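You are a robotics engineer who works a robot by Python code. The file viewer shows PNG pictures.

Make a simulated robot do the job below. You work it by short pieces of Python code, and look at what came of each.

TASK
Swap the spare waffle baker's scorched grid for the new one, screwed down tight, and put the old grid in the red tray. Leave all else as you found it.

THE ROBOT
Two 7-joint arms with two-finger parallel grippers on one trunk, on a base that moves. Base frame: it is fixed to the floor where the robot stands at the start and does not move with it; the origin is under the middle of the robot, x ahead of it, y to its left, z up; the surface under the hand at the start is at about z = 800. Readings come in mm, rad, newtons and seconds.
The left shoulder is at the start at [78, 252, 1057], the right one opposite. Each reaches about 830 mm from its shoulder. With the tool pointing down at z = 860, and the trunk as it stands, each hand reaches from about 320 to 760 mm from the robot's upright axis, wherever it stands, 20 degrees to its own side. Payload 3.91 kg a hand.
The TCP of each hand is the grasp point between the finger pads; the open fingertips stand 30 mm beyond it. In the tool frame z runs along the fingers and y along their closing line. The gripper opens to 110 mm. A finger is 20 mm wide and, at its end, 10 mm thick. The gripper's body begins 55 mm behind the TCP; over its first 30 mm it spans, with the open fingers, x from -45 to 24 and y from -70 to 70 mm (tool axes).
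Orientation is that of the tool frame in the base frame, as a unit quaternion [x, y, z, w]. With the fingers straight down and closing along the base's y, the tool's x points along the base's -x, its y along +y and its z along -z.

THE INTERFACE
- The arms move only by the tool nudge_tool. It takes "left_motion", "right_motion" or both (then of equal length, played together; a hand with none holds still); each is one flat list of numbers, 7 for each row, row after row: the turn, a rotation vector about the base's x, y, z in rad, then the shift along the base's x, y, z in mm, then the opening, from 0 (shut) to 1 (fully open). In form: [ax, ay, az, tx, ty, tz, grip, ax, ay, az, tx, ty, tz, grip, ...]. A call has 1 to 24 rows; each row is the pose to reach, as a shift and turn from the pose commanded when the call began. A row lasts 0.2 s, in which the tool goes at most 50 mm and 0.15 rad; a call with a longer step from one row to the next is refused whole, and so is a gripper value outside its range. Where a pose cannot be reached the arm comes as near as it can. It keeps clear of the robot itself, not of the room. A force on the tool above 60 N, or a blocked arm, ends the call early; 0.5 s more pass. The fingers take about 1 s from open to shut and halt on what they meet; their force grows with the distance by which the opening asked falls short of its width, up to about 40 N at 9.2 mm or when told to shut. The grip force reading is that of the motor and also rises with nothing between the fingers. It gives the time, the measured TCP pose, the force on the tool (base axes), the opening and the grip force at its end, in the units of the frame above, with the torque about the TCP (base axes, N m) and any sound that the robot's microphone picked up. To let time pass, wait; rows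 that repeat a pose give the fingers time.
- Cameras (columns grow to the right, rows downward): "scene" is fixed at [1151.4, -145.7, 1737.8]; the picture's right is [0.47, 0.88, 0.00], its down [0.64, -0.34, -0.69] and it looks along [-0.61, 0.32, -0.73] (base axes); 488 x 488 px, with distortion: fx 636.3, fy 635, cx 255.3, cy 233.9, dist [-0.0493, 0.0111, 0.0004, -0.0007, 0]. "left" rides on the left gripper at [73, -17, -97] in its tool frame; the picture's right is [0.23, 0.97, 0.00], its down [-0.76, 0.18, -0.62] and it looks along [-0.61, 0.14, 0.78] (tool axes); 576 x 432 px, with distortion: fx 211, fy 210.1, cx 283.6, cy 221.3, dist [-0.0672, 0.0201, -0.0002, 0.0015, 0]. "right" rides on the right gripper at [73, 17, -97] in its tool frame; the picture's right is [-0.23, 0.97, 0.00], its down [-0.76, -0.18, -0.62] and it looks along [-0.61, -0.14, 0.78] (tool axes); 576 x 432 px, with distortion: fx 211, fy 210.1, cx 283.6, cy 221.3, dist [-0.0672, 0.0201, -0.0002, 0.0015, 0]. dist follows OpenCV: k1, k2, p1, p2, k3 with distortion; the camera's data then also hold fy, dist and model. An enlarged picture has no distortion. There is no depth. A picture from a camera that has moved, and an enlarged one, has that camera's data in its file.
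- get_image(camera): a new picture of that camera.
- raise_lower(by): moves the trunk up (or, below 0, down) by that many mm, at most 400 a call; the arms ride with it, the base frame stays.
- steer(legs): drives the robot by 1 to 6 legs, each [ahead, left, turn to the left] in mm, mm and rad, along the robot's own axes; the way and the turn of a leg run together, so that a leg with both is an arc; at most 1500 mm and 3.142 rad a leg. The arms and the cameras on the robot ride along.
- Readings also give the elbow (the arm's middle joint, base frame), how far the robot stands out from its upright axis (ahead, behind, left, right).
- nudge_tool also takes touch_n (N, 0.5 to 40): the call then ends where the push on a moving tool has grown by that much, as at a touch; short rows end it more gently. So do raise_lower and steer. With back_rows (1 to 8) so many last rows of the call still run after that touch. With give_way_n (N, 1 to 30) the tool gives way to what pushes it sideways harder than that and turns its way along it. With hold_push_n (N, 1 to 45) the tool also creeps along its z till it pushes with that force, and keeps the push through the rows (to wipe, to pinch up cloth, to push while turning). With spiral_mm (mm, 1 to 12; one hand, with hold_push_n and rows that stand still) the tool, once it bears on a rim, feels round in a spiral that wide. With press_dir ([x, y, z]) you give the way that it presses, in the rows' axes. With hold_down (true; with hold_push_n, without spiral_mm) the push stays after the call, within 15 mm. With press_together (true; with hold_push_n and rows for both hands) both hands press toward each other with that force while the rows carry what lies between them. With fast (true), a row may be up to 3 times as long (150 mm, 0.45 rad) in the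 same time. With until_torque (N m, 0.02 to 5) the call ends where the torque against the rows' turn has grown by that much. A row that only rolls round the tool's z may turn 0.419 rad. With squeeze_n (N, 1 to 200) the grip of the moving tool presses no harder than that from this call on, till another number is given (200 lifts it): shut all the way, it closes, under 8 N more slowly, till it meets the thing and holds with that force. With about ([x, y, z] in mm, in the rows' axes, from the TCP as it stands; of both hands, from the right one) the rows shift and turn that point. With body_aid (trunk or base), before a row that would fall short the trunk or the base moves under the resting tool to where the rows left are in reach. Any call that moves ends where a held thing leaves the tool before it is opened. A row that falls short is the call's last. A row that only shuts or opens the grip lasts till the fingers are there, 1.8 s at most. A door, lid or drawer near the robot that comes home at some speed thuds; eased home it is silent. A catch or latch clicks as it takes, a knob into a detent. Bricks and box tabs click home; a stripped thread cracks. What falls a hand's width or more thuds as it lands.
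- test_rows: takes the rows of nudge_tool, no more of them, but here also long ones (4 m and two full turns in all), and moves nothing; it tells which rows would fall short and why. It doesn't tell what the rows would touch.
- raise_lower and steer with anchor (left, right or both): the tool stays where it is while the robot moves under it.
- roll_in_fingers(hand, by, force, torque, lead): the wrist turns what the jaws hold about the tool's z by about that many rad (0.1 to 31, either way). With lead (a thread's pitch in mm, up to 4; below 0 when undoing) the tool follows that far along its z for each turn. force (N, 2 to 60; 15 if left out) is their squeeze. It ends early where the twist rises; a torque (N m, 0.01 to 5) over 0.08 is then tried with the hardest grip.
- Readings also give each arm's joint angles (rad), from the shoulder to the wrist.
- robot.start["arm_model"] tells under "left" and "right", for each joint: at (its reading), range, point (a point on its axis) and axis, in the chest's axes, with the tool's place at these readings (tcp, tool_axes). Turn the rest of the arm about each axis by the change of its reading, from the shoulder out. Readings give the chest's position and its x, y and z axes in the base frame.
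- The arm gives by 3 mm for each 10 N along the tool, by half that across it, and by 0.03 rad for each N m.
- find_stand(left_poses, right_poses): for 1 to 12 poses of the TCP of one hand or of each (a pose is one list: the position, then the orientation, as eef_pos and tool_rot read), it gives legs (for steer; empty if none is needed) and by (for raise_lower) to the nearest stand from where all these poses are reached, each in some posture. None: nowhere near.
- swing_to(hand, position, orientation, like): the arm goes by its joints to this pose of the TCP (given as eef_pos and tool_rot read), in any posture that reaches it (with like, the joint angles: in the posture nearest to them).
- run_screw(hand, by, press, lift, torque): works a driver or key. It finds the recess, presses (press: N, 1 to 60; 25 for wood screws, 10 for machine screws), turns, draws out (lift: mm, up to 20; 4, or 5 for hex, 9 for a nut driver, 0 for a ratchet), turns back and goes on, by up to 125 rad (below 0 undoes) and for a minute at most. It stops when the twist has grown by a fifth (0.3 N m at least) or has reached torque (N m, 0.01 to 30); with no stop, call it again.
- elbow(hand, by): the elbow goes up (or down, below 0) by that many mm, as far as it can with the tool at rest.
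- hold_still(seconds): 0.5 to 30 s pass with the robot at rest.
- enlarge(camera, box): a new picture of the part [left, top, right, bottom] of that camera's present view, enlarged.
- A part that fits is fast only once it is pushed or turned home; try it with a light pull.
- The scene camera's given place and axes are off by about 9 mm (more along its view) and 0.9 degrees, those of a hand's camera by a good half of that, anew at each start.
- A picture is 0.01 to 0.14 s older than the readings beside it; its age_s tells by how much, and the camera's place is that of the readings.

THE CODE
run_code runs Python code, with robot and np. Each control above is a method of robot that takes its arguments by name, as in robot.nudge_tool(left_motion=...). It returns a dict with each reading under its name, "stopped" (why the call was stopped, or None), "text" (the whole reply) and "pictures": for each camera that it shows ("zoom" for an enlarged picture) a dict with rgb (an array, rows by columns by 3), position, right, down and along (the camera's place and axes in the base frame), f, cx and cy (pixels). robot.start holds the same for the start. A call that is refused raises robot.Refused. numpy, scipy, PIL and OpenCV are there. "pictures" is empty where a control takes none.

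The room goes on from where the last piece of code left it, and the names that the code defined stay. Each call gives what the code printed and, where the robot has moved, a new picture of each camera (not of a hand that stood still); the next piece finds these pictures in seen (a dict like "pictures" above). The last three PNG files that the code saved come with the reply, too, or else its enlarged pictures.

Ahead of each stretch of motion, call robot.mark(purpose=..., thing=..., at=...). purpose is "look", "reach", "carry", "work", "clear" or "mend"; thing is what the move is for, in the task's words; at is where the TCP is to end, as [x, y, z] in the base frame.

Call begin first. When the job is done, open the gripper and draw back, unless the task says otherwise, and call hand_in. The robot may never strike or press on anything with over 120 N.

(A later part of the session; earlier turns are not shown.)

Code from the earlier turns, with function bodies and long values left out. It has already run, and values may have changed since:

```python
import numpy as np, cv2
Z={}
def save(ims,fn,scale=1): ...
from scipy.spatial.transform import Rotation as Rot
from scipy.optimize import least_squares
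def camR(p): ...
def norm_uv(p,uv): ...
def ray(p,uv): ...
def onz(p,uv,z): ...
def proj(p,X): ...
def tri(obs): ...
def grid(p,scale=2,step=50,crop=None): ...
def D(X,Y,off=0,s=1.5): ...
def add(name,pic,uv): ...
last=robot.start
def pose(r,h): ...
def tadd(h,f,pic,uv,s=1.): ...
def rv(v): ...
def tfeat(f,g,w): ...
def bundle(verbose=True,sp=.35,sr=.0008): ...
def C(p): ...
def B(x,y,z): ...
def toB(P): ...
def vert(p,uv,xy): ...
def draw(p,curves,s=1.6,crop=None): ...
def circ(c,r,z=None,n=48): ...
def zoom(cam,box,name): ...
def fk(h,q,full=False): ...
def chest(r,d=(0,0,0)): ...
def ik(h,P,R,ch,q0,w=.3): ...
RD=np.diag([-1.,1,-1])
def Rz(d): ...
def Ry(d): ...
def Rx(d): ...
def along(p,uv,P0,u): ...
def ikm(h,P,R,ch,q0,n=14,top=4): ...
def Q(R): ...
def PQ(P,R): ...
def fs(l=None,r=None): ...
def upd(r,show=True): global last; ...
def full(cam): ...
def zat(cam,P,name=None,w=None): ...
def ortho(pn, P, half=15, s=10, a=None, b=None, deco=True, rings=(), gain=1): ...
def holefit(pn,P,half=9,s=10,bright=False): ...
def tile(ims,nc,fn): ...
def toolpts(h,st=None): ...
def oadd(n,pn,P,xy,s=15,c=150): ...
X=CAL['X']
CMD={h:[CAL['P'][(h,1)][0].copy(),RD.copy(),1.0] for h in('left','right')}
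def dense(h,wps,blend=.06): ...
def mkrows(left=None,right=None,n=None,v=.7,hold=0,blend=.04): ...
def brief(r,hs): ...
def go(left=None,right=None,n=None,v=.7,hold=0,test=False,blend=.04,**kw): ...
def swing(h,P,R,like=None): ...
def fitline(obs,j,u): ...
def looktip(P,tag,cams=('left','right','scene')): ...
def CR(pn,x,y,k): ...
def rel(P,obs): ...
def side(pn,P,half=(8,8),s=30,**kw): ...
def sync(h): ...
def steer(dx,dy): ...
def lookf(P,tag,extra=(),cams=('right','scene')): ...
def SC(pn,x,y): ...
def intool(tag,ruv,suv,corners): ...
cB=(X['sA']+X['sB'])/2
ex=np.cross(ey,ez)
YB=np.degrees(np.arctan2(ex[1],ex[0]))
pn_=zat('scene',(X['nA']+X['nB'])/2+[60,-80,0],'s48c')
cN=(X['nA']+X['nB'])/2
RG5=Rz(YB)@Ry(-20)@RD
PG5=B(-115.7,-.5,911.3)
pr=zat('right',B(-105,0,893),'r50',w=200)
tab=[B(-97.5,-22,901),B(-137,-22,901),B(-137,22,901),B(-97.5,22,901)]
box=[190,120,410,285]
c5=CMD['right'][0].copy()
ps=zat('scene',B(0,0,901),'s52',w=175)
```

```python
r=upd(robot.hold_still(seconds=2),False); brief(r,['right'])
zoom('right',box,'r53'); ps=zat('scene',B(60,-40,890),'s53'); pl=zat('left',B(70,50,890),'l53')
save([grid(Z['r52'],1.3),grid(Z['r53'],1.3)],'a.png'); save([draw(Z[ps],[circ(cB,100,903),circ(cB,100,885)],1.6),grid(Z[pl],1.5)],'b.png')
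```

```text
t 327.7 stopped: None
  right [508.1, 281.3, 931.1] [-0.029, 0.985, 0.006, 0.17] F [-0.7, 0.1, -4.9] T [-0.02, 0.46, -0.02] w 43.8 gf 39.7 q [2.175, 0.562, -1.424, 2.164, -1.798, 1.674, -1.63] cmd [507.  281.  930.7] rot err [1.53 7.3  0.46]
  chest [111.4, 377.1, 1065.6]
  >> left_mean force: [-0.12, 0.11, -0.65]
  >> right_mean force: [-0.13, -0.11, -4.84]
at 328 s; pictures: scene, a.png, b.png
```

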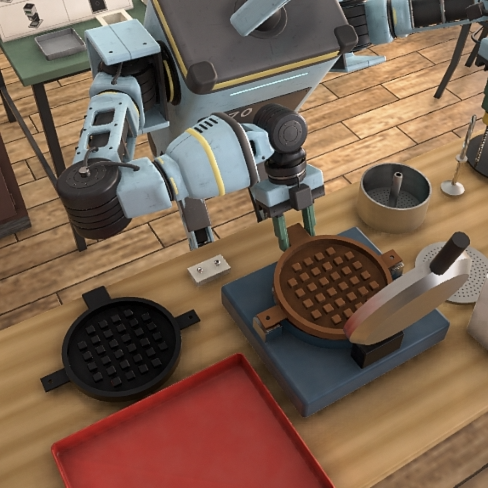

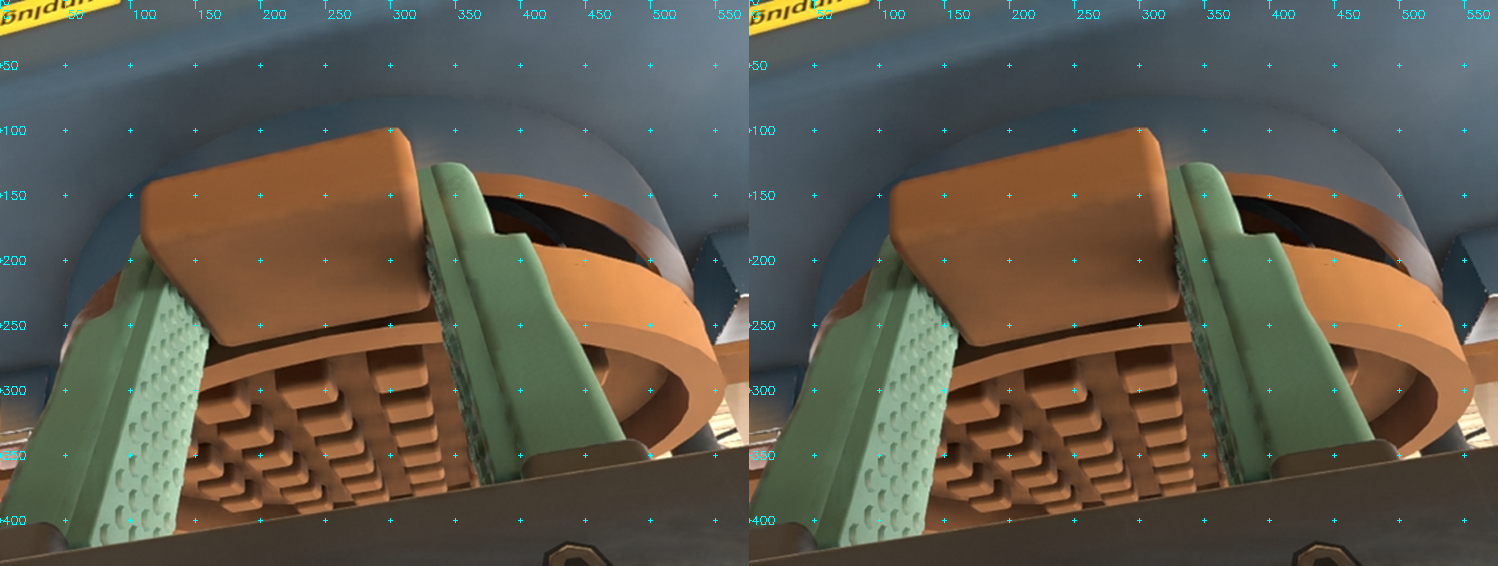

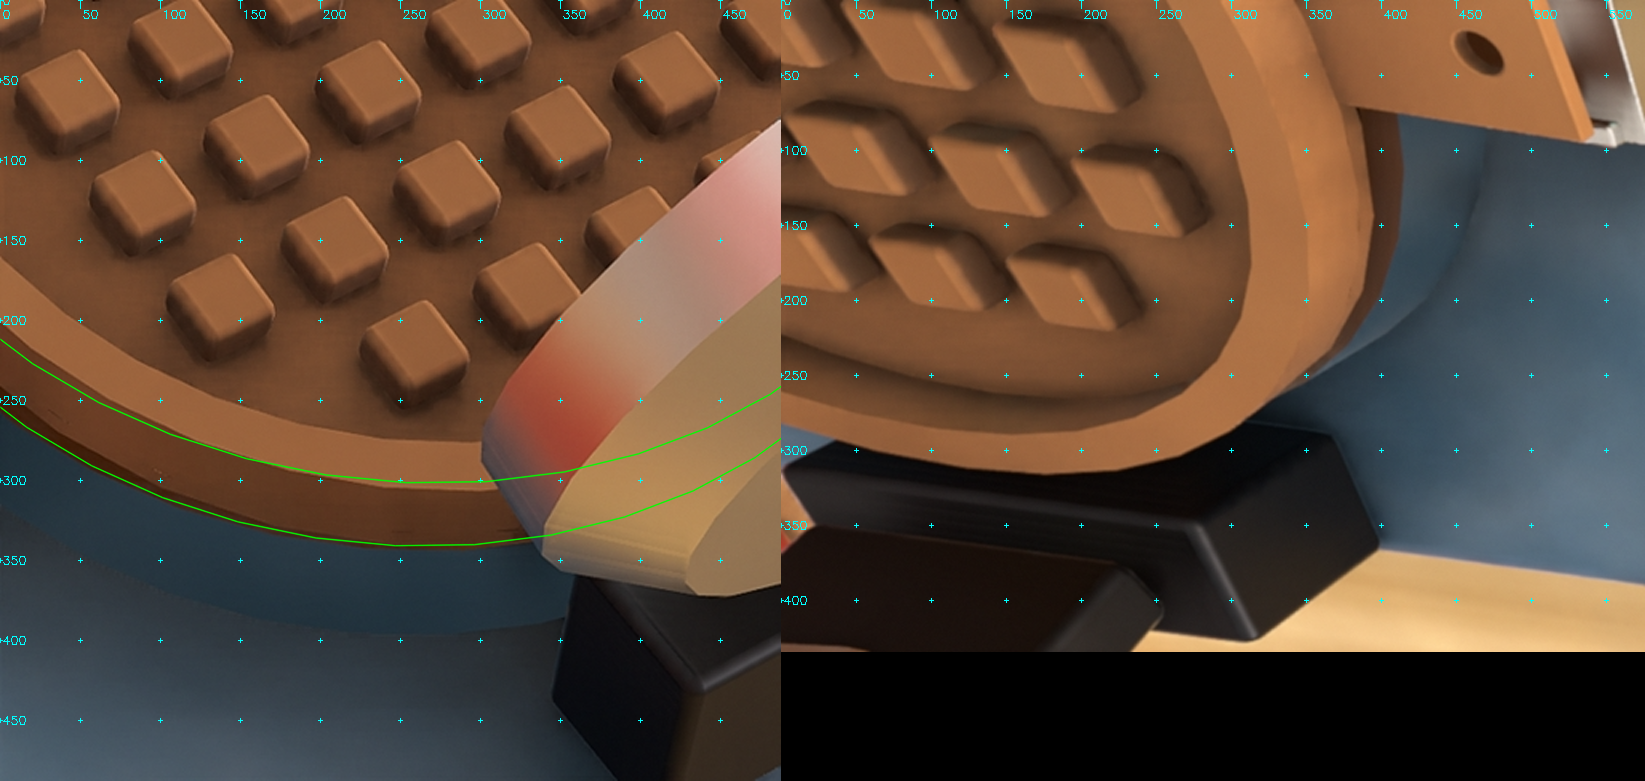

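```python
FC=np.array([-10,0,30.])
def RGt(a): return Rz(YB)@Ry(-a)@RD
def piv(): return CMD['right'][0]+CMD['right'][1]@FC
def wpv(p,a): return (np.array(p)-RGt(a)@FC,RGt(a))
p0=piv(); print(toB(p0))
go(right=[wpv(p0+ex*3+[0,0,28],35)],n=8,hold=4)
zoom('right',box,'r54'); ps=zat('scene',B(0,0,915),'s54',w=175)
save([grid(Z['r54'],1.3),grid(Z[ps],1.6)],'a.png')
```

```text
[-93.77  -1.95 905.93]
t 330.2 stopped: None
  right [504.6, 281.1, 953.3] [-0.028, 0.952, 0.01, 0.303] F [-1.4, -0.9, -5.2] T [0.01, 0.29, 0.04] w 43.9 gf 40.0 q [2.217, 0.572, -1.452, 2.325, -2.033, 1.702, -1.504] cmd [504.26 280.84 952.77] rot err [ 2.39 -5.34  0.71]
  chest [111.4, 377.1, 1065.6]
  >> left_mean force: [0.14, 0.0, -0.67]
  >> right_mean force: [-0.52, 0.09, -4.8]
  >> right joints allow a turn about the tool's z of: [4.712, -1.571]
at 330 s; pictures: scene, right, a.png
```

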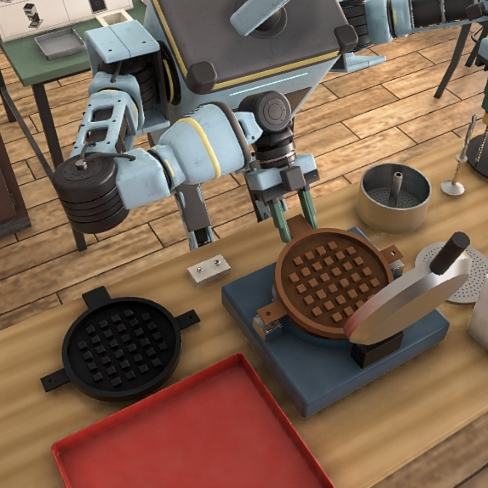

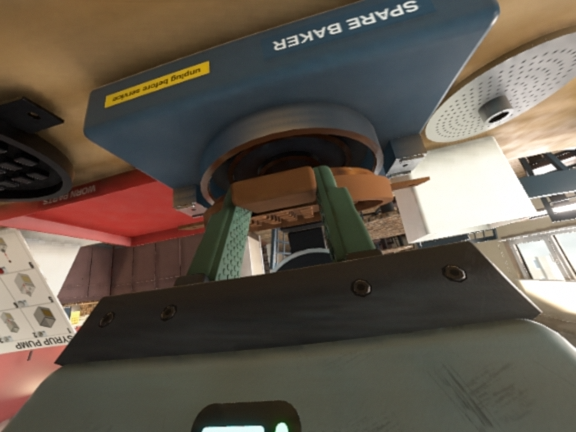

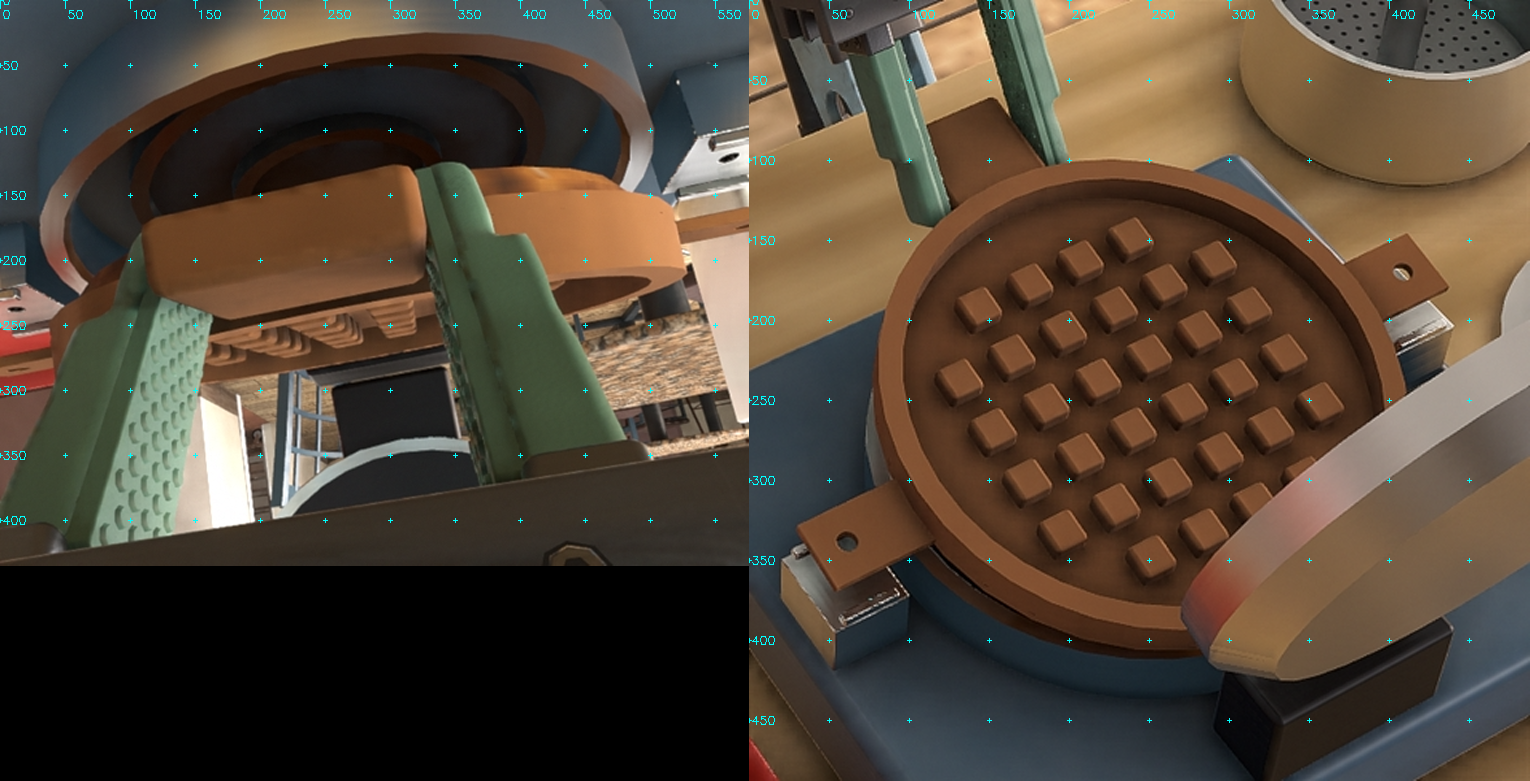

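```python
for xy in[(861,700),(920,768),(1117,663)]: print('hinge foot',toB(onz(C('s_lid'),D(*xy,781,1.6),862)))
f_=onz(C('s_lid'),D(920,768,781,1.6),862); print('hinge top',toB(vert(C('s_lid'),D(941,697,781,1.6),f_)))
# grid model (origin: centre, z=0 at ear top)
PITCH=23.25
def stud(i,k): return np.array([(i-2.5)*PITCH,(k-2.5)*PITCH,7.5])
def gridfit(obs,P0,R0):
    def f(x):
        R=rv(x[3:])@R0; return np.concatenate([proj(C(p),P0+x[:3]+R@m)-uv for p,m,uv in obs])
    s=least_squares(f,np.zeros(6),x_scale=[1,1,1,.01,.01,.01]); R=rv(s.x[3:])@R0; P=P0+s.x[:3]
    print('rms px',np.sqrt(np.mean(s.fun**2)),'centre',P,toB(P),'ypr',Rot.from_matrix(R).as_euler('ZYX',True)); return P,R
def d54(x,y): return D(x,y,749,1.6)
ob=[('s54',np.array([0,-127.7,0]),d54(847,541)),('s54',np.array([0,127.7,0]),d54(1403,272)),('s54',stud(0,1),d54(979,305)),('s54',stud(0,4),d54(1130,236)),('s54',stud(5,1),d54(1151,555)),('s54',stud(4,0),d54(1062,528)),('s54',stud(4,5),d54(1320,401)),('s54',stud(1,0),d54(959,380)),
 ('s54',np.array([-137,22,12]),d54(997,95)),
 ('r54',np.array([-137,-22,12]),D(148,289,0,1.3)),('r54',np.array([-137,22,12]),D(430,252,0,1.3)),('r54',np.array([-137,22,0]),D(413,162,0,1.3)),('r54',np.array([-137,-22,0]),D(140,222,0,1.3))]
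Pg_,Rg_=gridfit(ob,B(0,0,912),Rz(YB)@Ry(13))
t,R=pose(last,'right')
for c in([-10,0,30],[10,0,30],[0,0,0]): print(c,Rg_.T@(t+R@np.array(c)-Pg_))
print(Rot.from_matrix(Rg_.T@R@RD).as_euler('ZYX',True))
ch=chest(last);qR=np.array(last['right_joint angles'])
for P,a in[(B(-10,0,1090),0),(B(-20,0,1120),0),(B(-25,0,1120),15),(B(-25,0,1120),25),([690,-45,1100],20),([780,-45,1010],20),([780,-45,1010],0)]: print(P,a,*ik('right',P,RGt(a),ch,qR))
```

```text
hinge foot [109.68 -38.97 862.  ]
hinge foot [138.38 -38.04 862.  ]
hinge foot [139.51  38.38 862.  ]
hinge top [139.19 -37.33 901.64]
rms px 2.159878346301047 centre [623.9  287.46 912.62] [  3.64  -2.37 912.62] ypr [2.94 9.73 1.34]
[-10, 0, 30] [-96.33   0.15   5.78]
[10, 0, 30] [-110.46   -0.29   -8.36]
[0, 0, 0] [-124.62    0.24   19.91]
[  1.79 -45.02  -1.85]
[ 610.14  289.02 1090.  ] 0 [ 2.42  0.27 -1.3   1.23 -1.41  1.98 -2.17] 0.0 0.03 [ 440.96   63.6  1154.17]
[ 600.15  288.44 1120.  ] 0 [ 2.52  0.27 -1.36  1.21 -1.32  1.98 -2.17] 0.0 0.03 [ 431.01   64.39 1181.68]
[ 595.16  288.14 1120.  ] 15 [ 2.43  0.35 -1.2   1.49 -1.57  1.94 -2.05] 0.0 0.07 [ 434.2    38.17 1156.2 ]
[ 595.16  288.14 1120.  ] 25 [ 2.44  0.4  -1.23  1.64 -1.67  1.84 -2.  ] 0.0 0.17 [ 427.9    19.7  1157.54]
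[690, -45, 1100] 20 [ 2.39  0.83 -1.25  1.13 -1.72  1.76 -2.92] 0.0 0.08 [ 362.88 -101.98 1124.71]
[780, -45, 1010] 20 [ 2.39  0.67 -1.63  0.85 -1.57  1.39 -2.97] 17.5 0.03 [ 398.26  -59.85 1120.84]
[780, -45, 1010] 0 [ 2.38  0.55 -1.63  0.66 -1.57  1.63 -2.97] 53.8 0.03 [ 419.02  -23.03 1125.3 ]
at 330 s; pictures: none, as the robot has not moved
```

```python
hA=Pg_+Rg_@[0,-127.7,0]; hB=Pg_+Rg_@[0,127.7,0]
p1=zat('scene',hA,'s54A');p2=zat('scene',hB,'s54B');p3=zat('left',hB,'l54B');p4=zat('left',Pg_+Rg_@[-110,22,0],'l54T')
def gm(P,R):
    L=[[np.array([100*np.cos(a),100*np.sin(a),z]) for a in np.linspace(0,2*np.pi,65)] for z in(14,-4)]
    L+=[[np.array([3.75*np.cos(a),s*127.7+3.75*np.sin(a),0]) for a in np.linspace(0,2*np.pi,17)] for s in(1,-1)]
    L+=[[np.array(p) for p in[(-97.5,-22,12),(-137,-22,12),(-137,22,12),(-97.5,22,12)]]]
    return [[P+R@p for p in l] for l in L]
tile([draw(Z[p],gm(Pg_,Rg_),1.5) for p in(p1,p2,p3,p4)],2,'a.png')
```

```text
at 330 s; pictures: a.png
```

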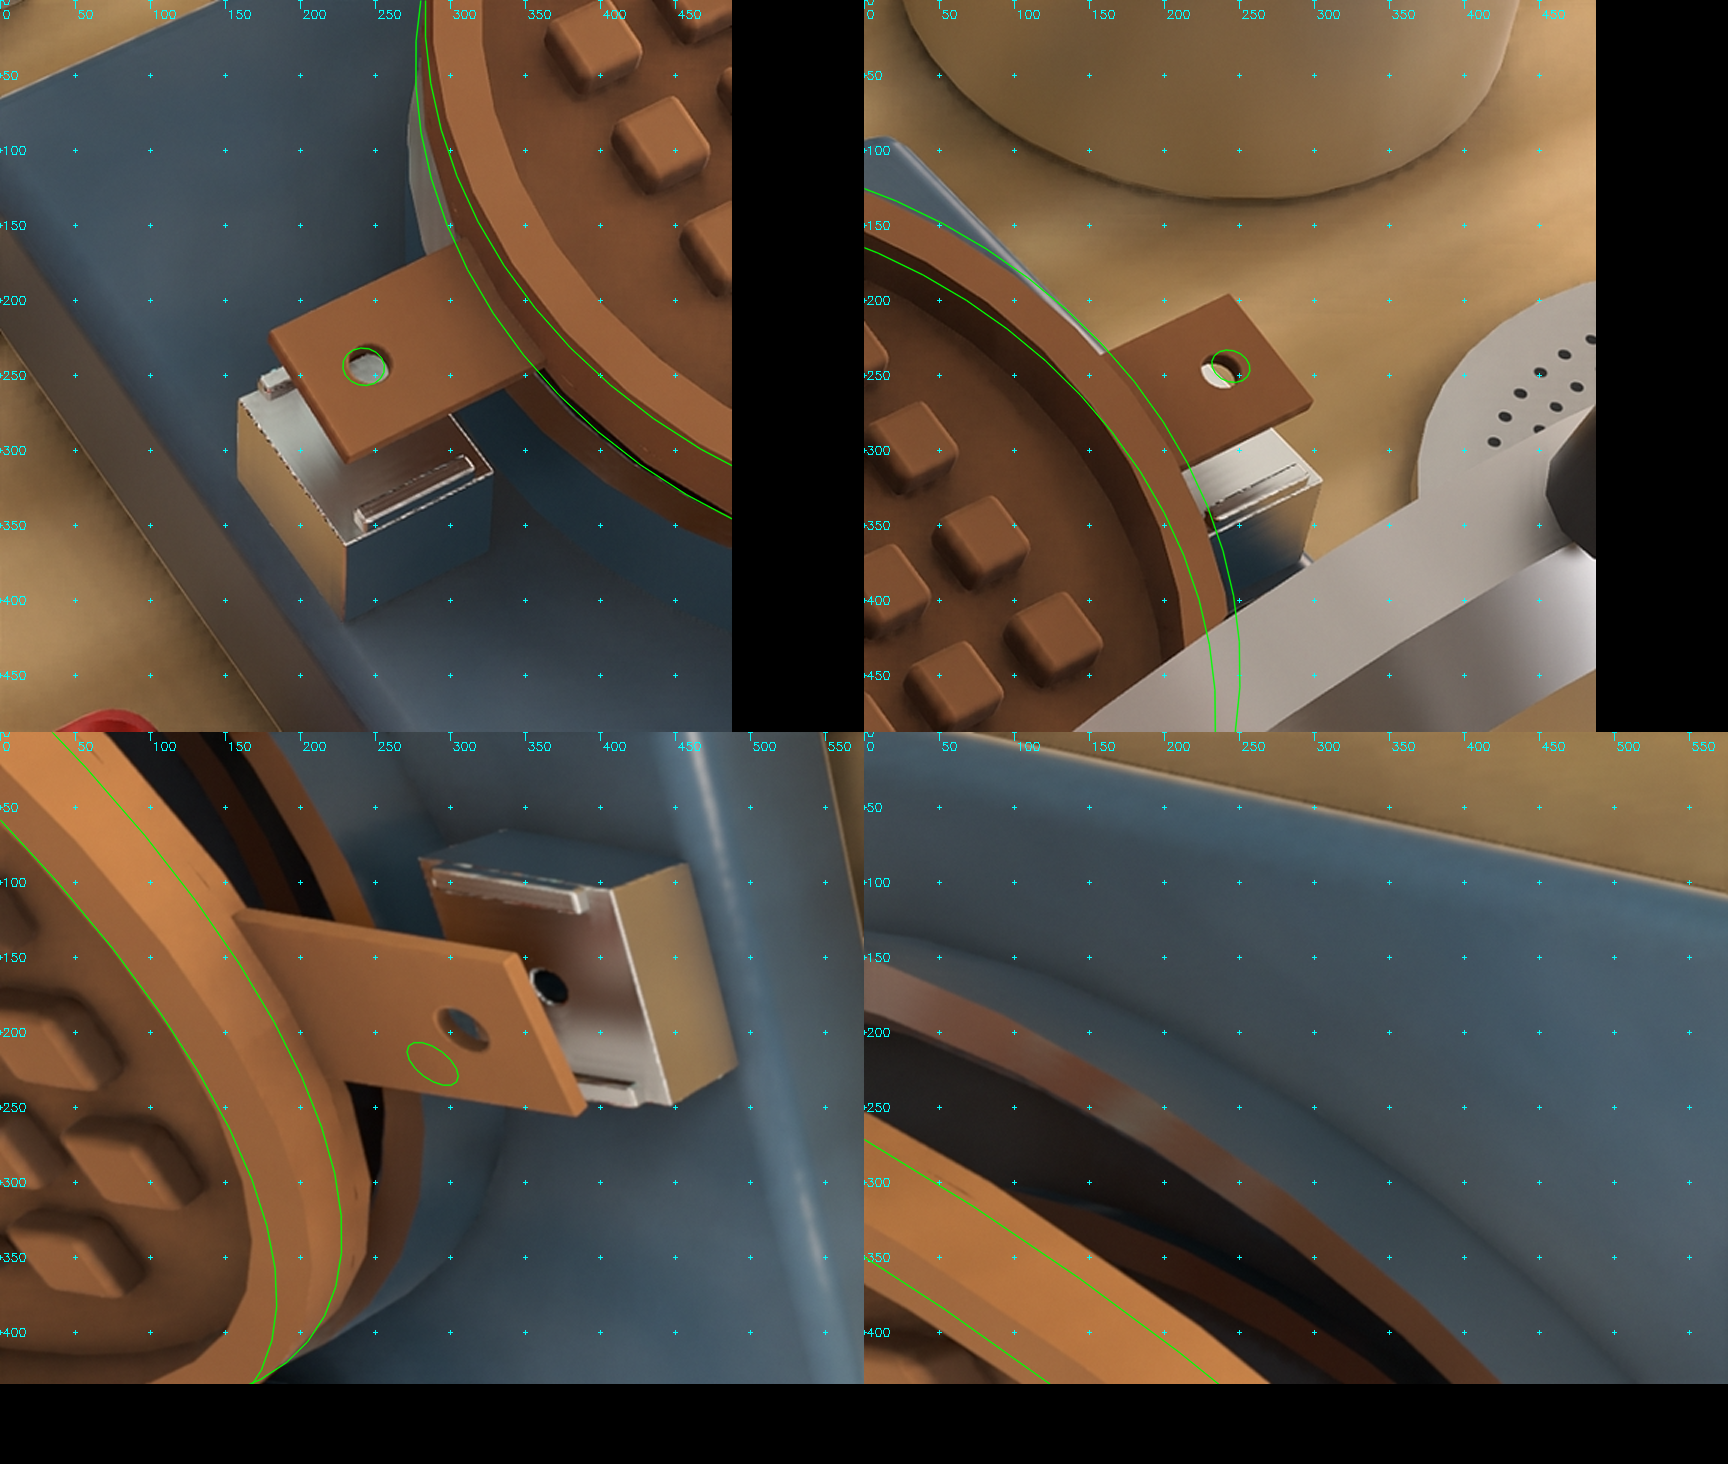

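```python
shL=D(549,986-732)-proj(C('l54B'),B(0,127.7,885)); print(shL)
ob2=[('s54A',np.array([0,-127.7,0]),D(370,363)),('s54B',np.array([0,127.7,0]),D(1221,370,864)),('l54B',np.array([0,127.7,0]),D(463,1029-732)-shL)]*2+ob[2:]
Pg_,Rg_=gridfit(ob2,Pg_,Rg_)
for c in([-10,0,30],[10,0,30],[0,0,0]): print(c,Rg_.T@(t+R@np.array(c)-Pg_))
print('far flange',toB(Pg_+Rg_@[100,0,-4]))
save([draw(Z['r54'],gm(Pg_,Rg_),1.5),draw(Z['s54'],gm(Pg_,Rg_)+[[p] for f,p in toolpts('right').items() if f[0]=='c'],1.6)],'a.png')
```

```text
[0.43 0.12]
rms px 2.527859233000524 centre [621.53 289.17 908.76] [  1.38  -0.52 908.76] ypr [ 3.62 11.65  0.3 ]
[-10, 0, 30] [-95.04  -0.7    6.79]
[10, 0, 30] [-108.68   -0.69   -7.83]
[0, 0, 0] [-123.79   -0.57   19.96]
far flange [ 98.51  -0.07 884.65]
at 330 s; pictures: a.png
```

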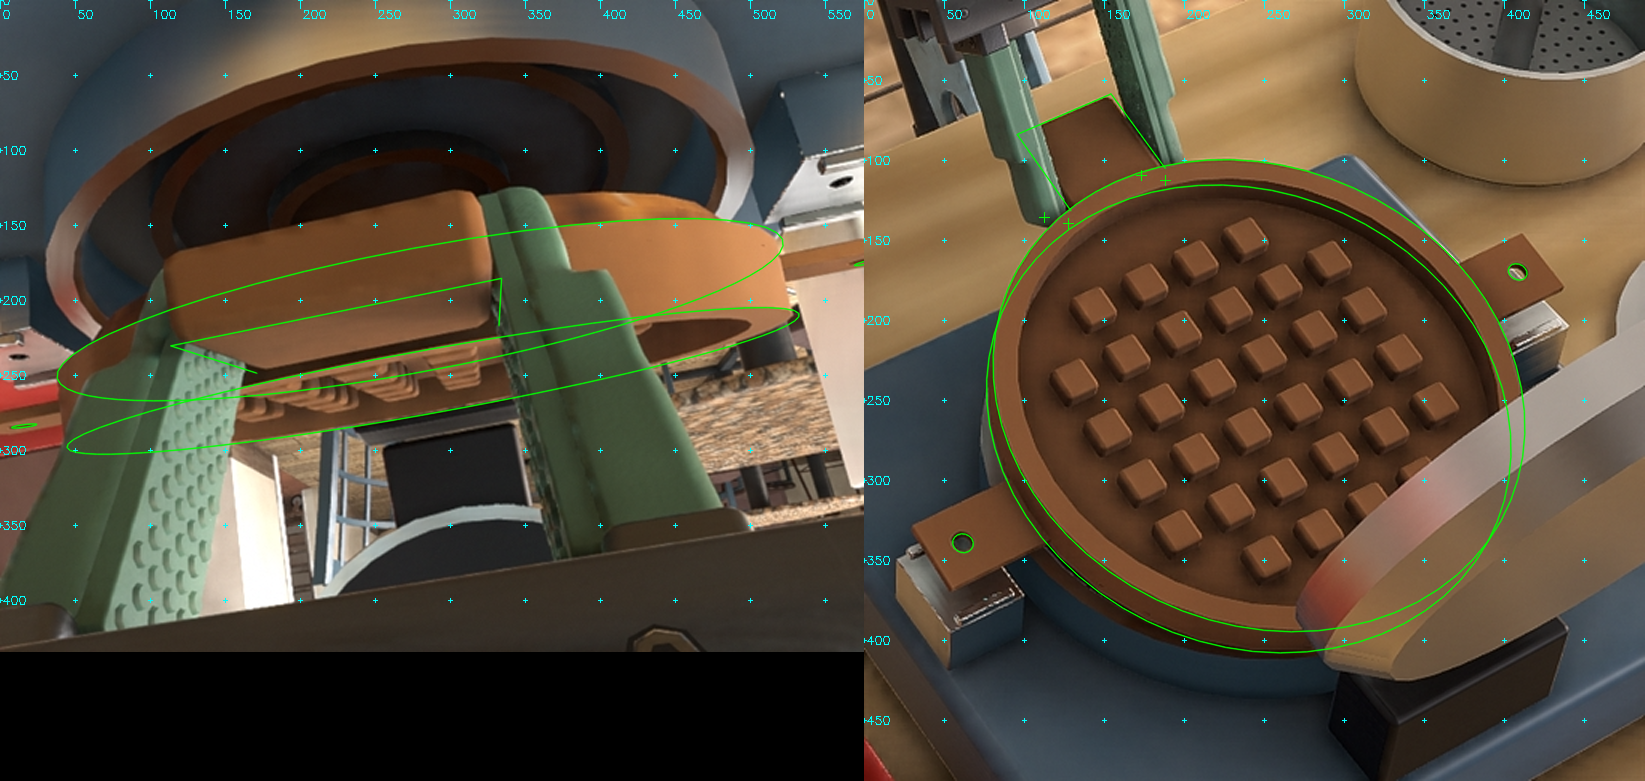

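```python
HG=np.array([-116,0,3.]); FE=np.array([100,0,-4.])
Hh=R.T@(Pg_+Rg_@HG-t); Hh[1]=0; print(Hh)
def hang(far,th,tilt,yaw=None,fe=FE):
    yaw=YB if yaw is None else yaw
    Rh=Rz(yaw)@Ry(-tilt)@RD; return (np.array(far)+Rz(yaw)@Ry(th)@(HG-fe)-Rh@Hh,Rh)
print(hang(B(98.5,-1,885),11.65,35)[0],CMD['right'][0])
wp=[hang(B(x,-1,z),th,a) for x,z,th,a in[(98,885,20,34),(95.5,885,30,33),(92,885,40,32),(89,887,48,31),(85,895,55,30),(80,920,55,30)]]
print(wp[-1][0]); go(right=wp,test=True,v=.3,blend=.02)
for yw in(-25,-35):
  for th,a in[(55,30),(65,30),(30,22),(0,12)]:
    P,Rh=hang(np.array([778,-45,812])+Rz(yw)@[100,0,0],th,a,yw); print(yw,th,P,*ik('right',P,Rh,ch,qR))
go(right=wp,n=16,hold=4,blend=.02)
zoom('right',box,'r55'); ps=zat('scene',B(20,0,990),'s55',w=230)
save([grid(Z['r55'],1.3),draw(Z[ps],gm(B(80,-1,920)-Rz(YB)@Ry(55)@FE,Rz(YB)@Ry(55)),1.6)],'a.png')
```

```text
[ 7.08  0.   17.26]
[504.64 281.82 953.67] [504.26 280.84 952.77]
[ 579.59  286.23 1119.44]
every row is in reach
-25 55 [ 759.28  -36.27 1011.44] [ 2.28  0.75 -1.41  1.14 -1.96  1.47 -2.35] 0.0 0.53 [ 387.72  -81.15 1095.08]
-25 65 [ 789.38  -50.31 1029.21] [ 2.31  0.63 -1.41  0.86 -1.96  1.44 -2.5 ] 0.0 0.5 [ 409.15  -47.35 1107.91]
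-25 30 [702.36  -9.73 944.72] [ 2.17  0.87 -1.42  1.42 -1.89  1.53 -2.18] 0.0 0.48 [ 363.91 -111.17 1066.79]
-25 0 [675.89   2.61 837.36] [ 2.    0.88 -1.45  1.42 -1.83  1.45 -2.16] 0.0 0.55 [ 361.03 -112.55 1025.87]
-35 55 [ 761.08  -33.15 1011.44] [ 2.29  0.7  -1.45  1.09 -2.01  1.53 -2.18] 0.0 0.48 [ 397.57  -67.08 1099.64]
-35 65 [ 788.29  -52.2  1029.21] [ 2.32  0.59 -1.44  0.82 -2.    1.48 -2.34] 0.0 0.52 [ 415.25  -35.58 1112.03]
-35 30 [709.63   2.87 944.72] [ 2.18  0.8  -1.43  1.37 -1.93  1.59 -2.  ] 0.0 0.42 [ 379.89  -93.89 1069.32]
-35 0 [685.71  19.62 837.36] [ 2.01  0.81 -1.45  1.38 -1.86  1.49 -1.96] 0.0 0.51 [ 377.13  -95.44 1024.53]
t 334.3 stopped: None
  right [580.0, 286.5, 1118.3] [-0.03, 0.966, 0.007, 0.257] F [0.8, -0.2, -5.8] T [-0.04, 0.41, -0.01] w 43.9 gf 40.4 q [2.519, 0.466, -1.328, 1.77, -1.653, 1.738, -1.915] cmd [ 579.59  286.23 1119.44] rot err [-2.11  3.49  2.83]
  chest [111.6, 377.1, 1065.2]
  >> left_mean force: [-0.08, -0.08, -0.97]
  >> right_mean force: [0.06, 0.04, -6.61]
  >> right joints allow a turn about the tool's z of: [4.887, -1.047]
at 334 s; pictures: scene, right, a.png
```

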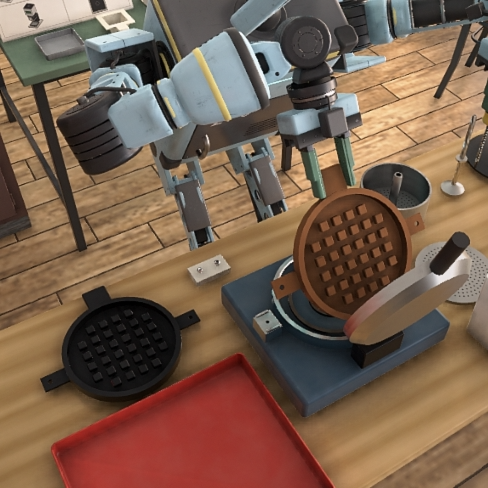

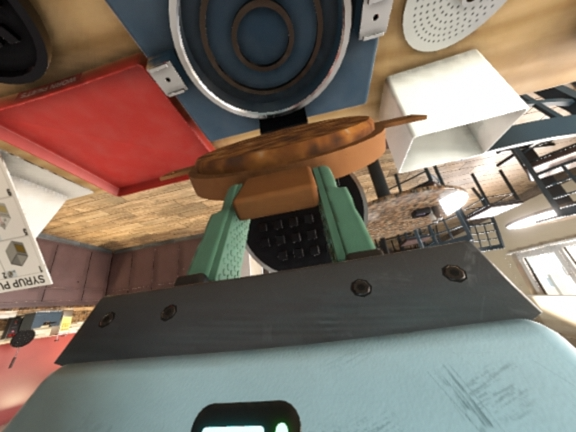

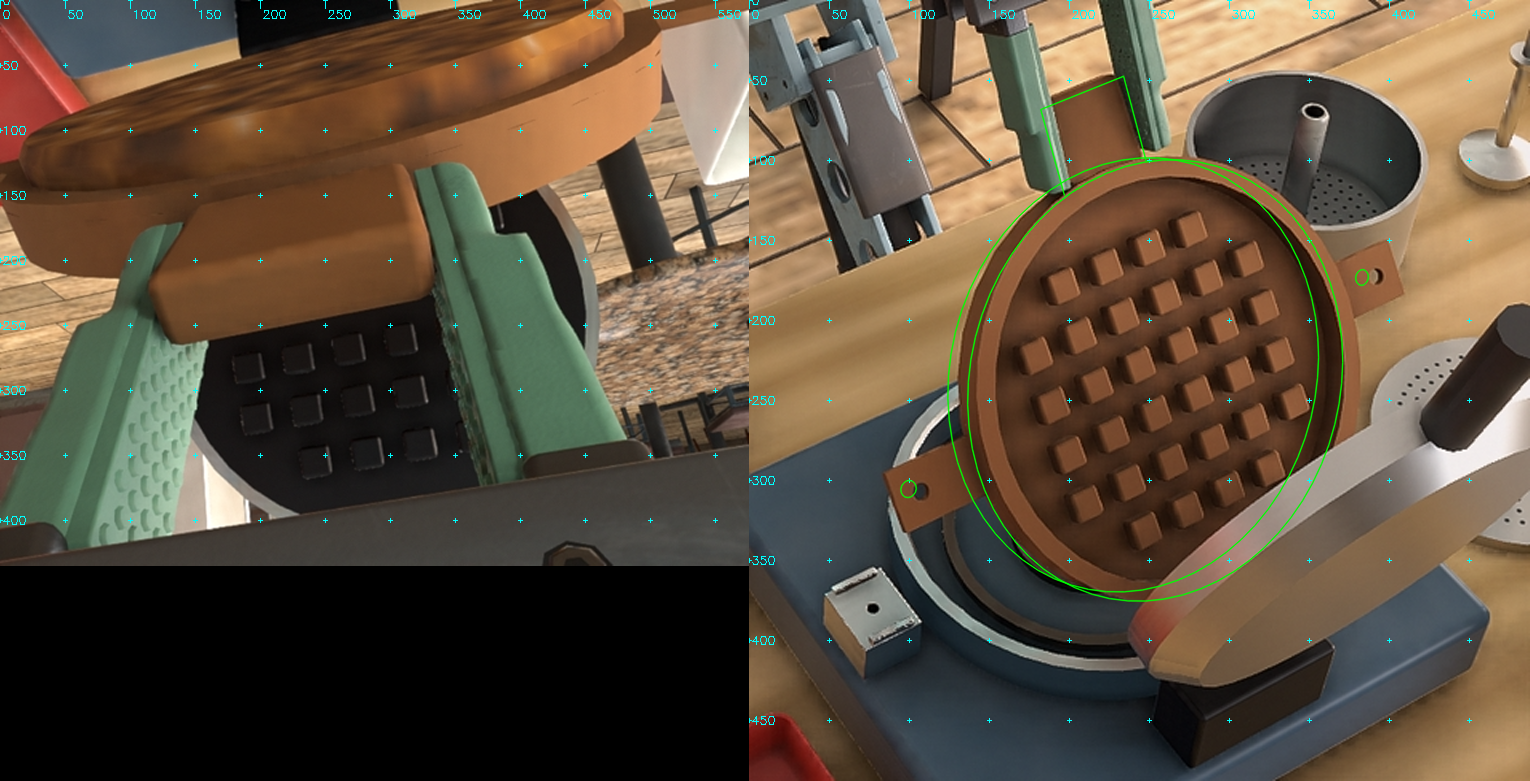

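```python
def d55(x,y): return D(x,y,749,1.6)
EA=np.array([0,-127.7,0]);EB=-EA
ob=[('s55',EA,d55(920,492)),('s55',EB,d55(1377,276)),('s55',stud(0,1),d55(1066,286)),('s55',stud(0,4),d55(1193,228)),('s55',stud(5,1),d55(1147,529)),('s55',stud(4,0),d55(1088,502)),('s55',stud(4,5),d55(1297,402)),('s55',stud(1,0),d55(1038,355)),('s55',stud(5,4),d55(1271,468)),
 ('r55',np.array([-136,-21,11.5]),D(172,346,0,1.3)),('r55',np.array([-136,21,11.5]),D(437,292,0,1.3))]
t,R=pose(last,'right')
Rf=dict(full('right')); Z['rf55']=Rf
ob+=[('rf55',np.array([-14,140,-2]),np.array([426,117.])),('rf55',np.array([-14,-140,-2]),np.array([160,178.]))]
Pg_,Rg_=gridfit(ob,B(80,-1,920)-Rz(YB)@Ry(55)@FE,Rz(YB)@Ry(50))
for c in([-10,0,30],[10,0,30],Hh): print(c,Rg_.T@(t+R@np.array(c)-Pg_))
print('far flange',toB(Pg_+Rg_@FE))
YT=-28; cTg=np.array([779,-45,804.]); eT=Rz(YT)@[1,0,0]
farT=cTg+eT*100
c0=CMD['right'][0].copy()
Pend,Rend=hang(farT+[0,0,50],54,25,YT)
wp=[(c0-ex*22+[0,-25,0],RGt(26)),(np.array([590,110,1105.]),Rz(-8)@Ry(-25)@RD),(np.array([670,-10,1085.]),Rz(-20)@Ry(-25)@RD),(Pend,Rend)]
print(Pend); go(right=wp,test=True)
```

```text
rms px 1.0454124779138114 centre [ 654.08  291.81 1010.84] [  34.03    0.2  1010.84] ypr [ 3.55 48.06  0.06]
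[-10, 0, 30] [-98.13  -0.74  20.05]
[10, 0, 30] [-102.34   -0.78    0.49]
[ 7.08  0.   17.26] [-114.18   -0.75    6.03]
far flange [ 97.89   0.41 933.78]
[ 759.42  -34.59 1051.5 ]
every row is in reach
at 334 s; pictures: scene
```

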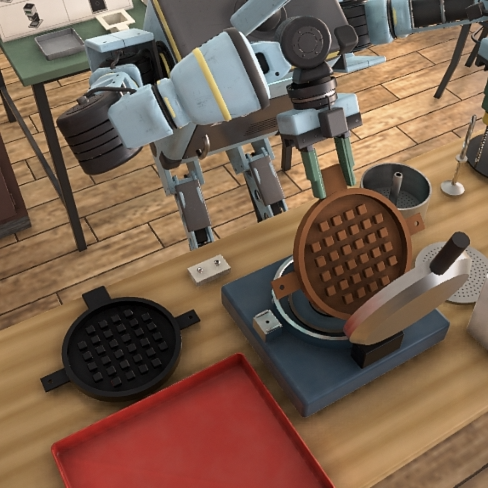

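```python
HG=np.array([-114.2,0,6.])
go(right=wp,n=20,hold=3,blend=.05)
t,R=pose(last,'right'); Rp=R@RD@Ry(78); Pp=t+R@Hh-Rp@HG; print('far',Pp+Rp@FE)
zoom('right',box,'r56'); ps=zat('scene',Pp,'s56',w=260)
save([grid(Z['r56'],1.3),draw(Z[ps],gm(Pp,Rp),1.6)],'a.png')
Z['rf56']=dict(full('right'),rgb=robot.get_image(camera='right')['pictures']['right']['rgb'])
save([draw(Z['rf56'],gm(cTg+[0,0,12],Rz(YT)),2)],'b.png')
```

```text
t 339.8 stopped: None
  right [758.6, -32.8, 1052.1] [0.237, 0.948, -0.05, 0.208] F [0.2, 0.2, -6.2] T [0.16, 0.32, -0.03] w 43.8 gf 40.5 q [2.368, 0.653, -1.421, 0.948, -1.892, 1.595, -2.405] cmd [ 759.42  -34.59 1051.5 ] rot err [ 5.84  2.9  -0.43]
  chest [112.6, 376.5, 1065.3]
  >> left_mean force: [0.32, -0.03, -0.87]
  >> right_mean force: [0.07, 0.14, -6.19]
  >> right joints allow a turn about the tool's z of: [5.76, -0.524]
far [865.55 -88.88 855.74]
at 340 s; pictures: scene, right, a.png, b.png
```

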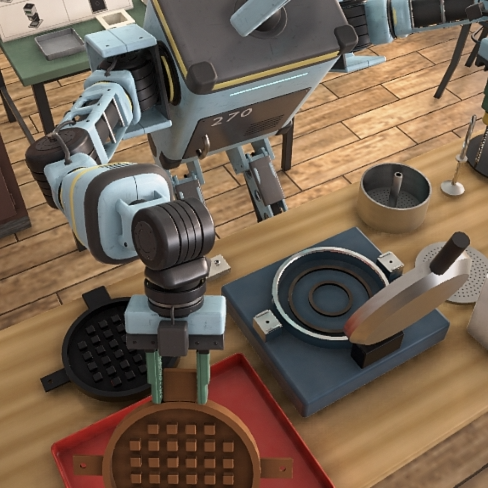

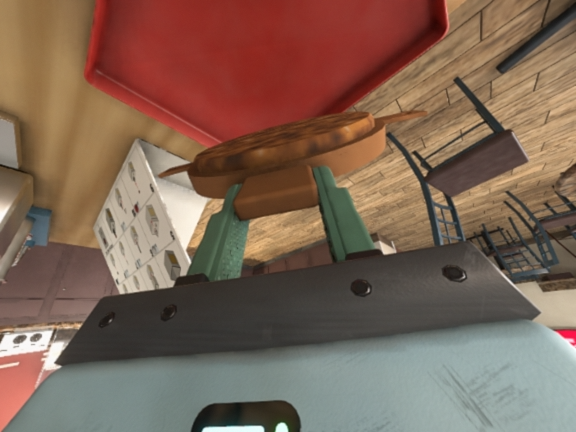

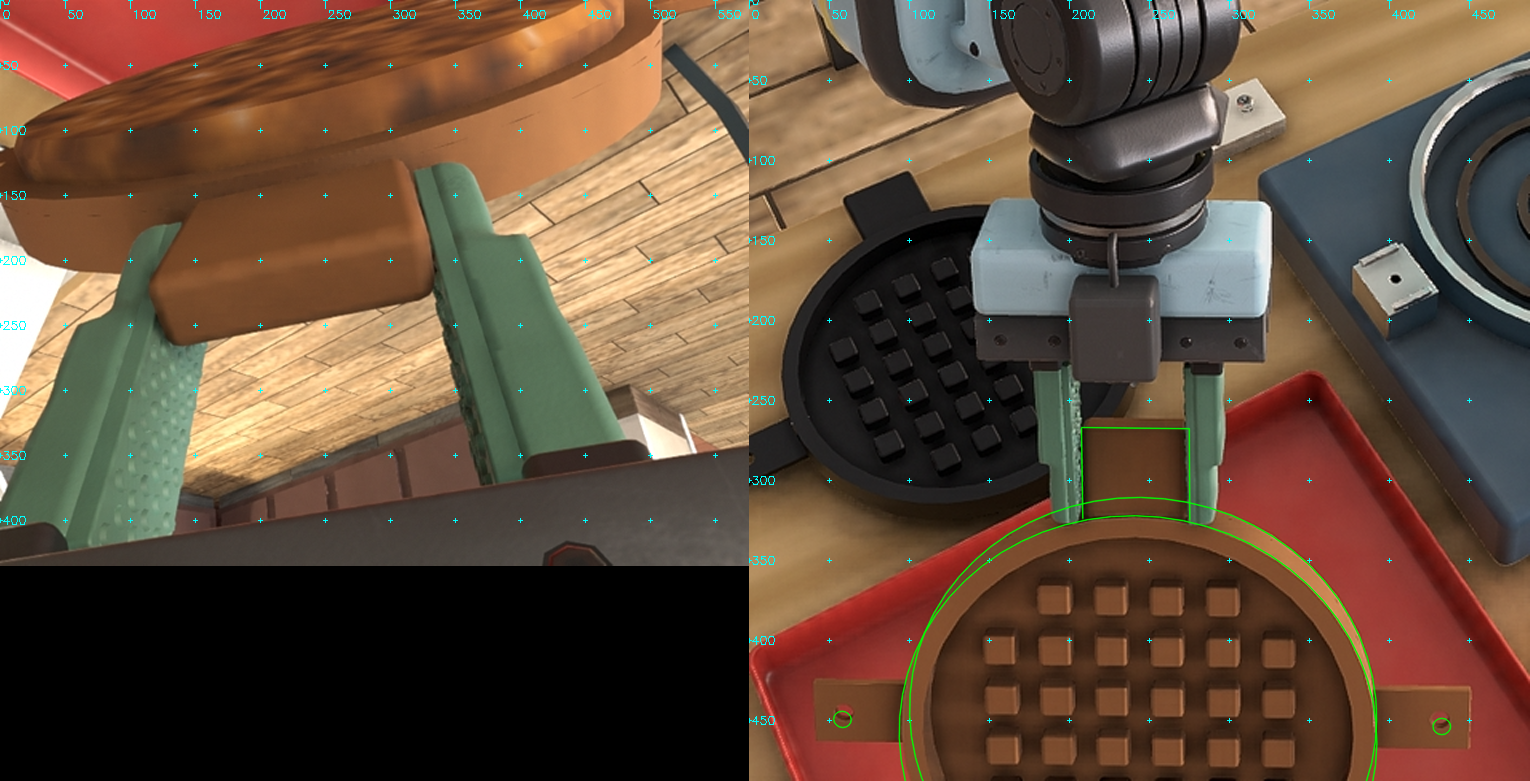

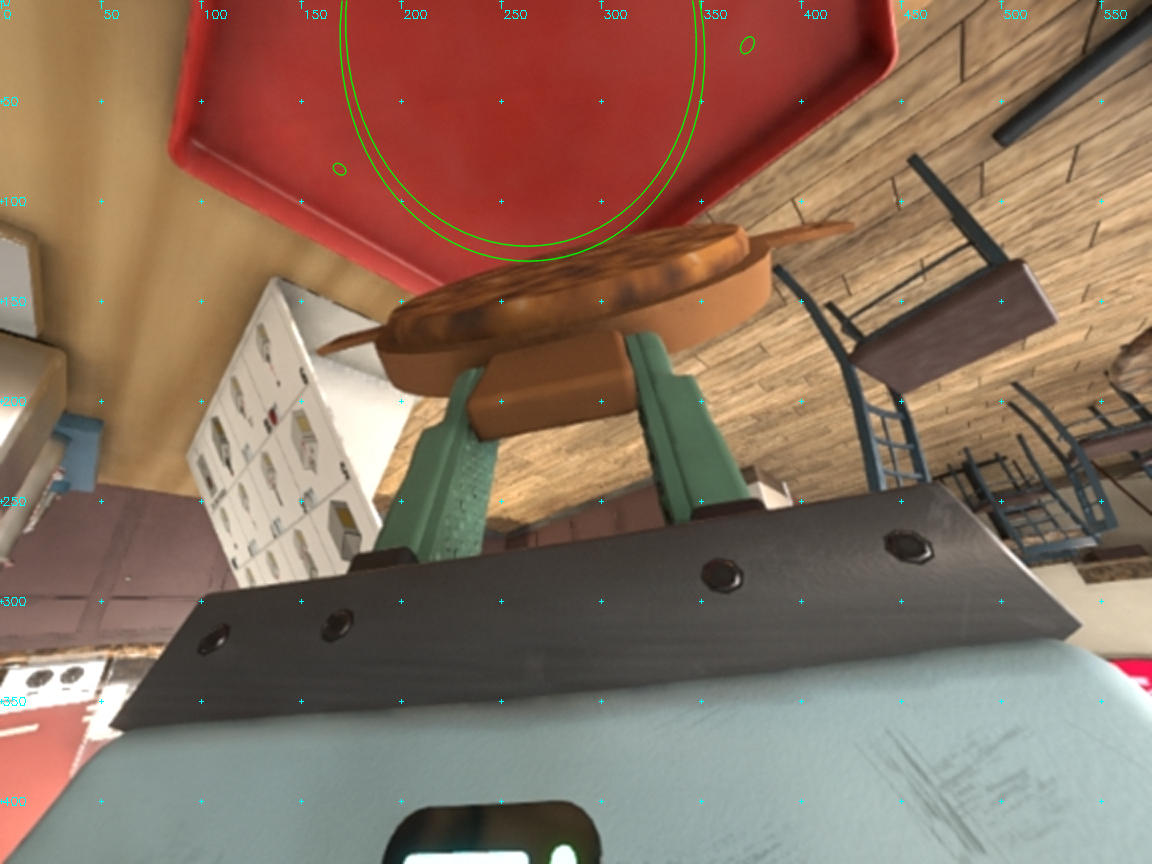

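```python
c0=CMD['right'][0].copy()
go(right=[(c0+[0,0,-56],)],n=10,hold=1,touch_n=2.5)
t,R=pose(last,'right'); Rp=R@RD@Ry(78); Pp=t+R@Hh-Rp@HG; far=Pp+Rp@FE; print('far',far)
SP=np.array([89,0,-12.]); THS=np.degrees(np.arctan2(8,11))
def lay(far,th,tilt,yaw):
    if th>=THS: return hang(far,th,tilt,yaw)
    return hang(far+Rz(yaw)@Ry(THS)@(SP-FE),th,tilt,yaw,SP)
if 798<far[2]<812:
    wp=[lay(far,th,25-13*(53-th)/53,YT) for th in(47,41,35,29,23,17,12,7)]
    go(right=wp,n=16,hold=2,blend=.02)
    t,R=pose(last,'right'); Rp=Rz(YT)@Ry(7); Pp=t+R@Hh-Rp@HG
    zoom('right',box,'r58'); ps=zat('scene',Pp,'s58',w=260)
    save([draw(Z['r58'],gm(Pp,Rp),1.5),draw(Z[ps],gm(Pp,Rp),1.6)],'a.png')
```

```text
t 342.7 stopped: stopped in row 10 (right hand): the force on the tool changed by as much as was asked; the commanded pose now lies on the row's line, as far along as the tool got
  right [760.5, -34.5, 1005.2] [0.236, 0.947, -0.052, 0.21] F [-0.9, -0.6, -5.7] T [0.07, 0.13, 0.0] w 43.8 gf 40.1 q [2.288, 0.7, -1.431, 1.04, -1.909, 1.527, -2.342] cmd [ 760.5  -34.5 1005.2] rot err [ 0.58 -0.26  0.37]
  chest [112.5, 376.6, 1065.3]
  >> right joints allow a turn about the tool's z of: [5.585, -0.524]
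  >> stopped in row 10 (right hand): the force on the tool changed by as much as was asked; the commanded pose now lies on the row's line, as far along as the tool got
far [868.12 -91.53 809.47]
t 346.4 stopped: None
  right [680.6, 7.9, 871.6] [0.238, 0.963, -0.03, 0.121] F [1.1, 0.6, -1.0] T [-0.18, -0.33, 0.01] w 43.7 gf 40.2 q [2.061, 0.871, -1.447, 1.45, -1.847, 1.503, -2.084] cmd [682.42   7.2  870.55] rot err [-5.13 -9.31  4.09]
  chest [112.1, 376.8, 1065.4]
  >> left_mean force: [0.02, 0.09, -1.31]
  >> right_mean force: [-0.36, 0.3, -0.66]
  >> right joints allow a turn about the tool's z of: [5.236, -0.873]
at 346 s; pictures: scene, right, a.png
```

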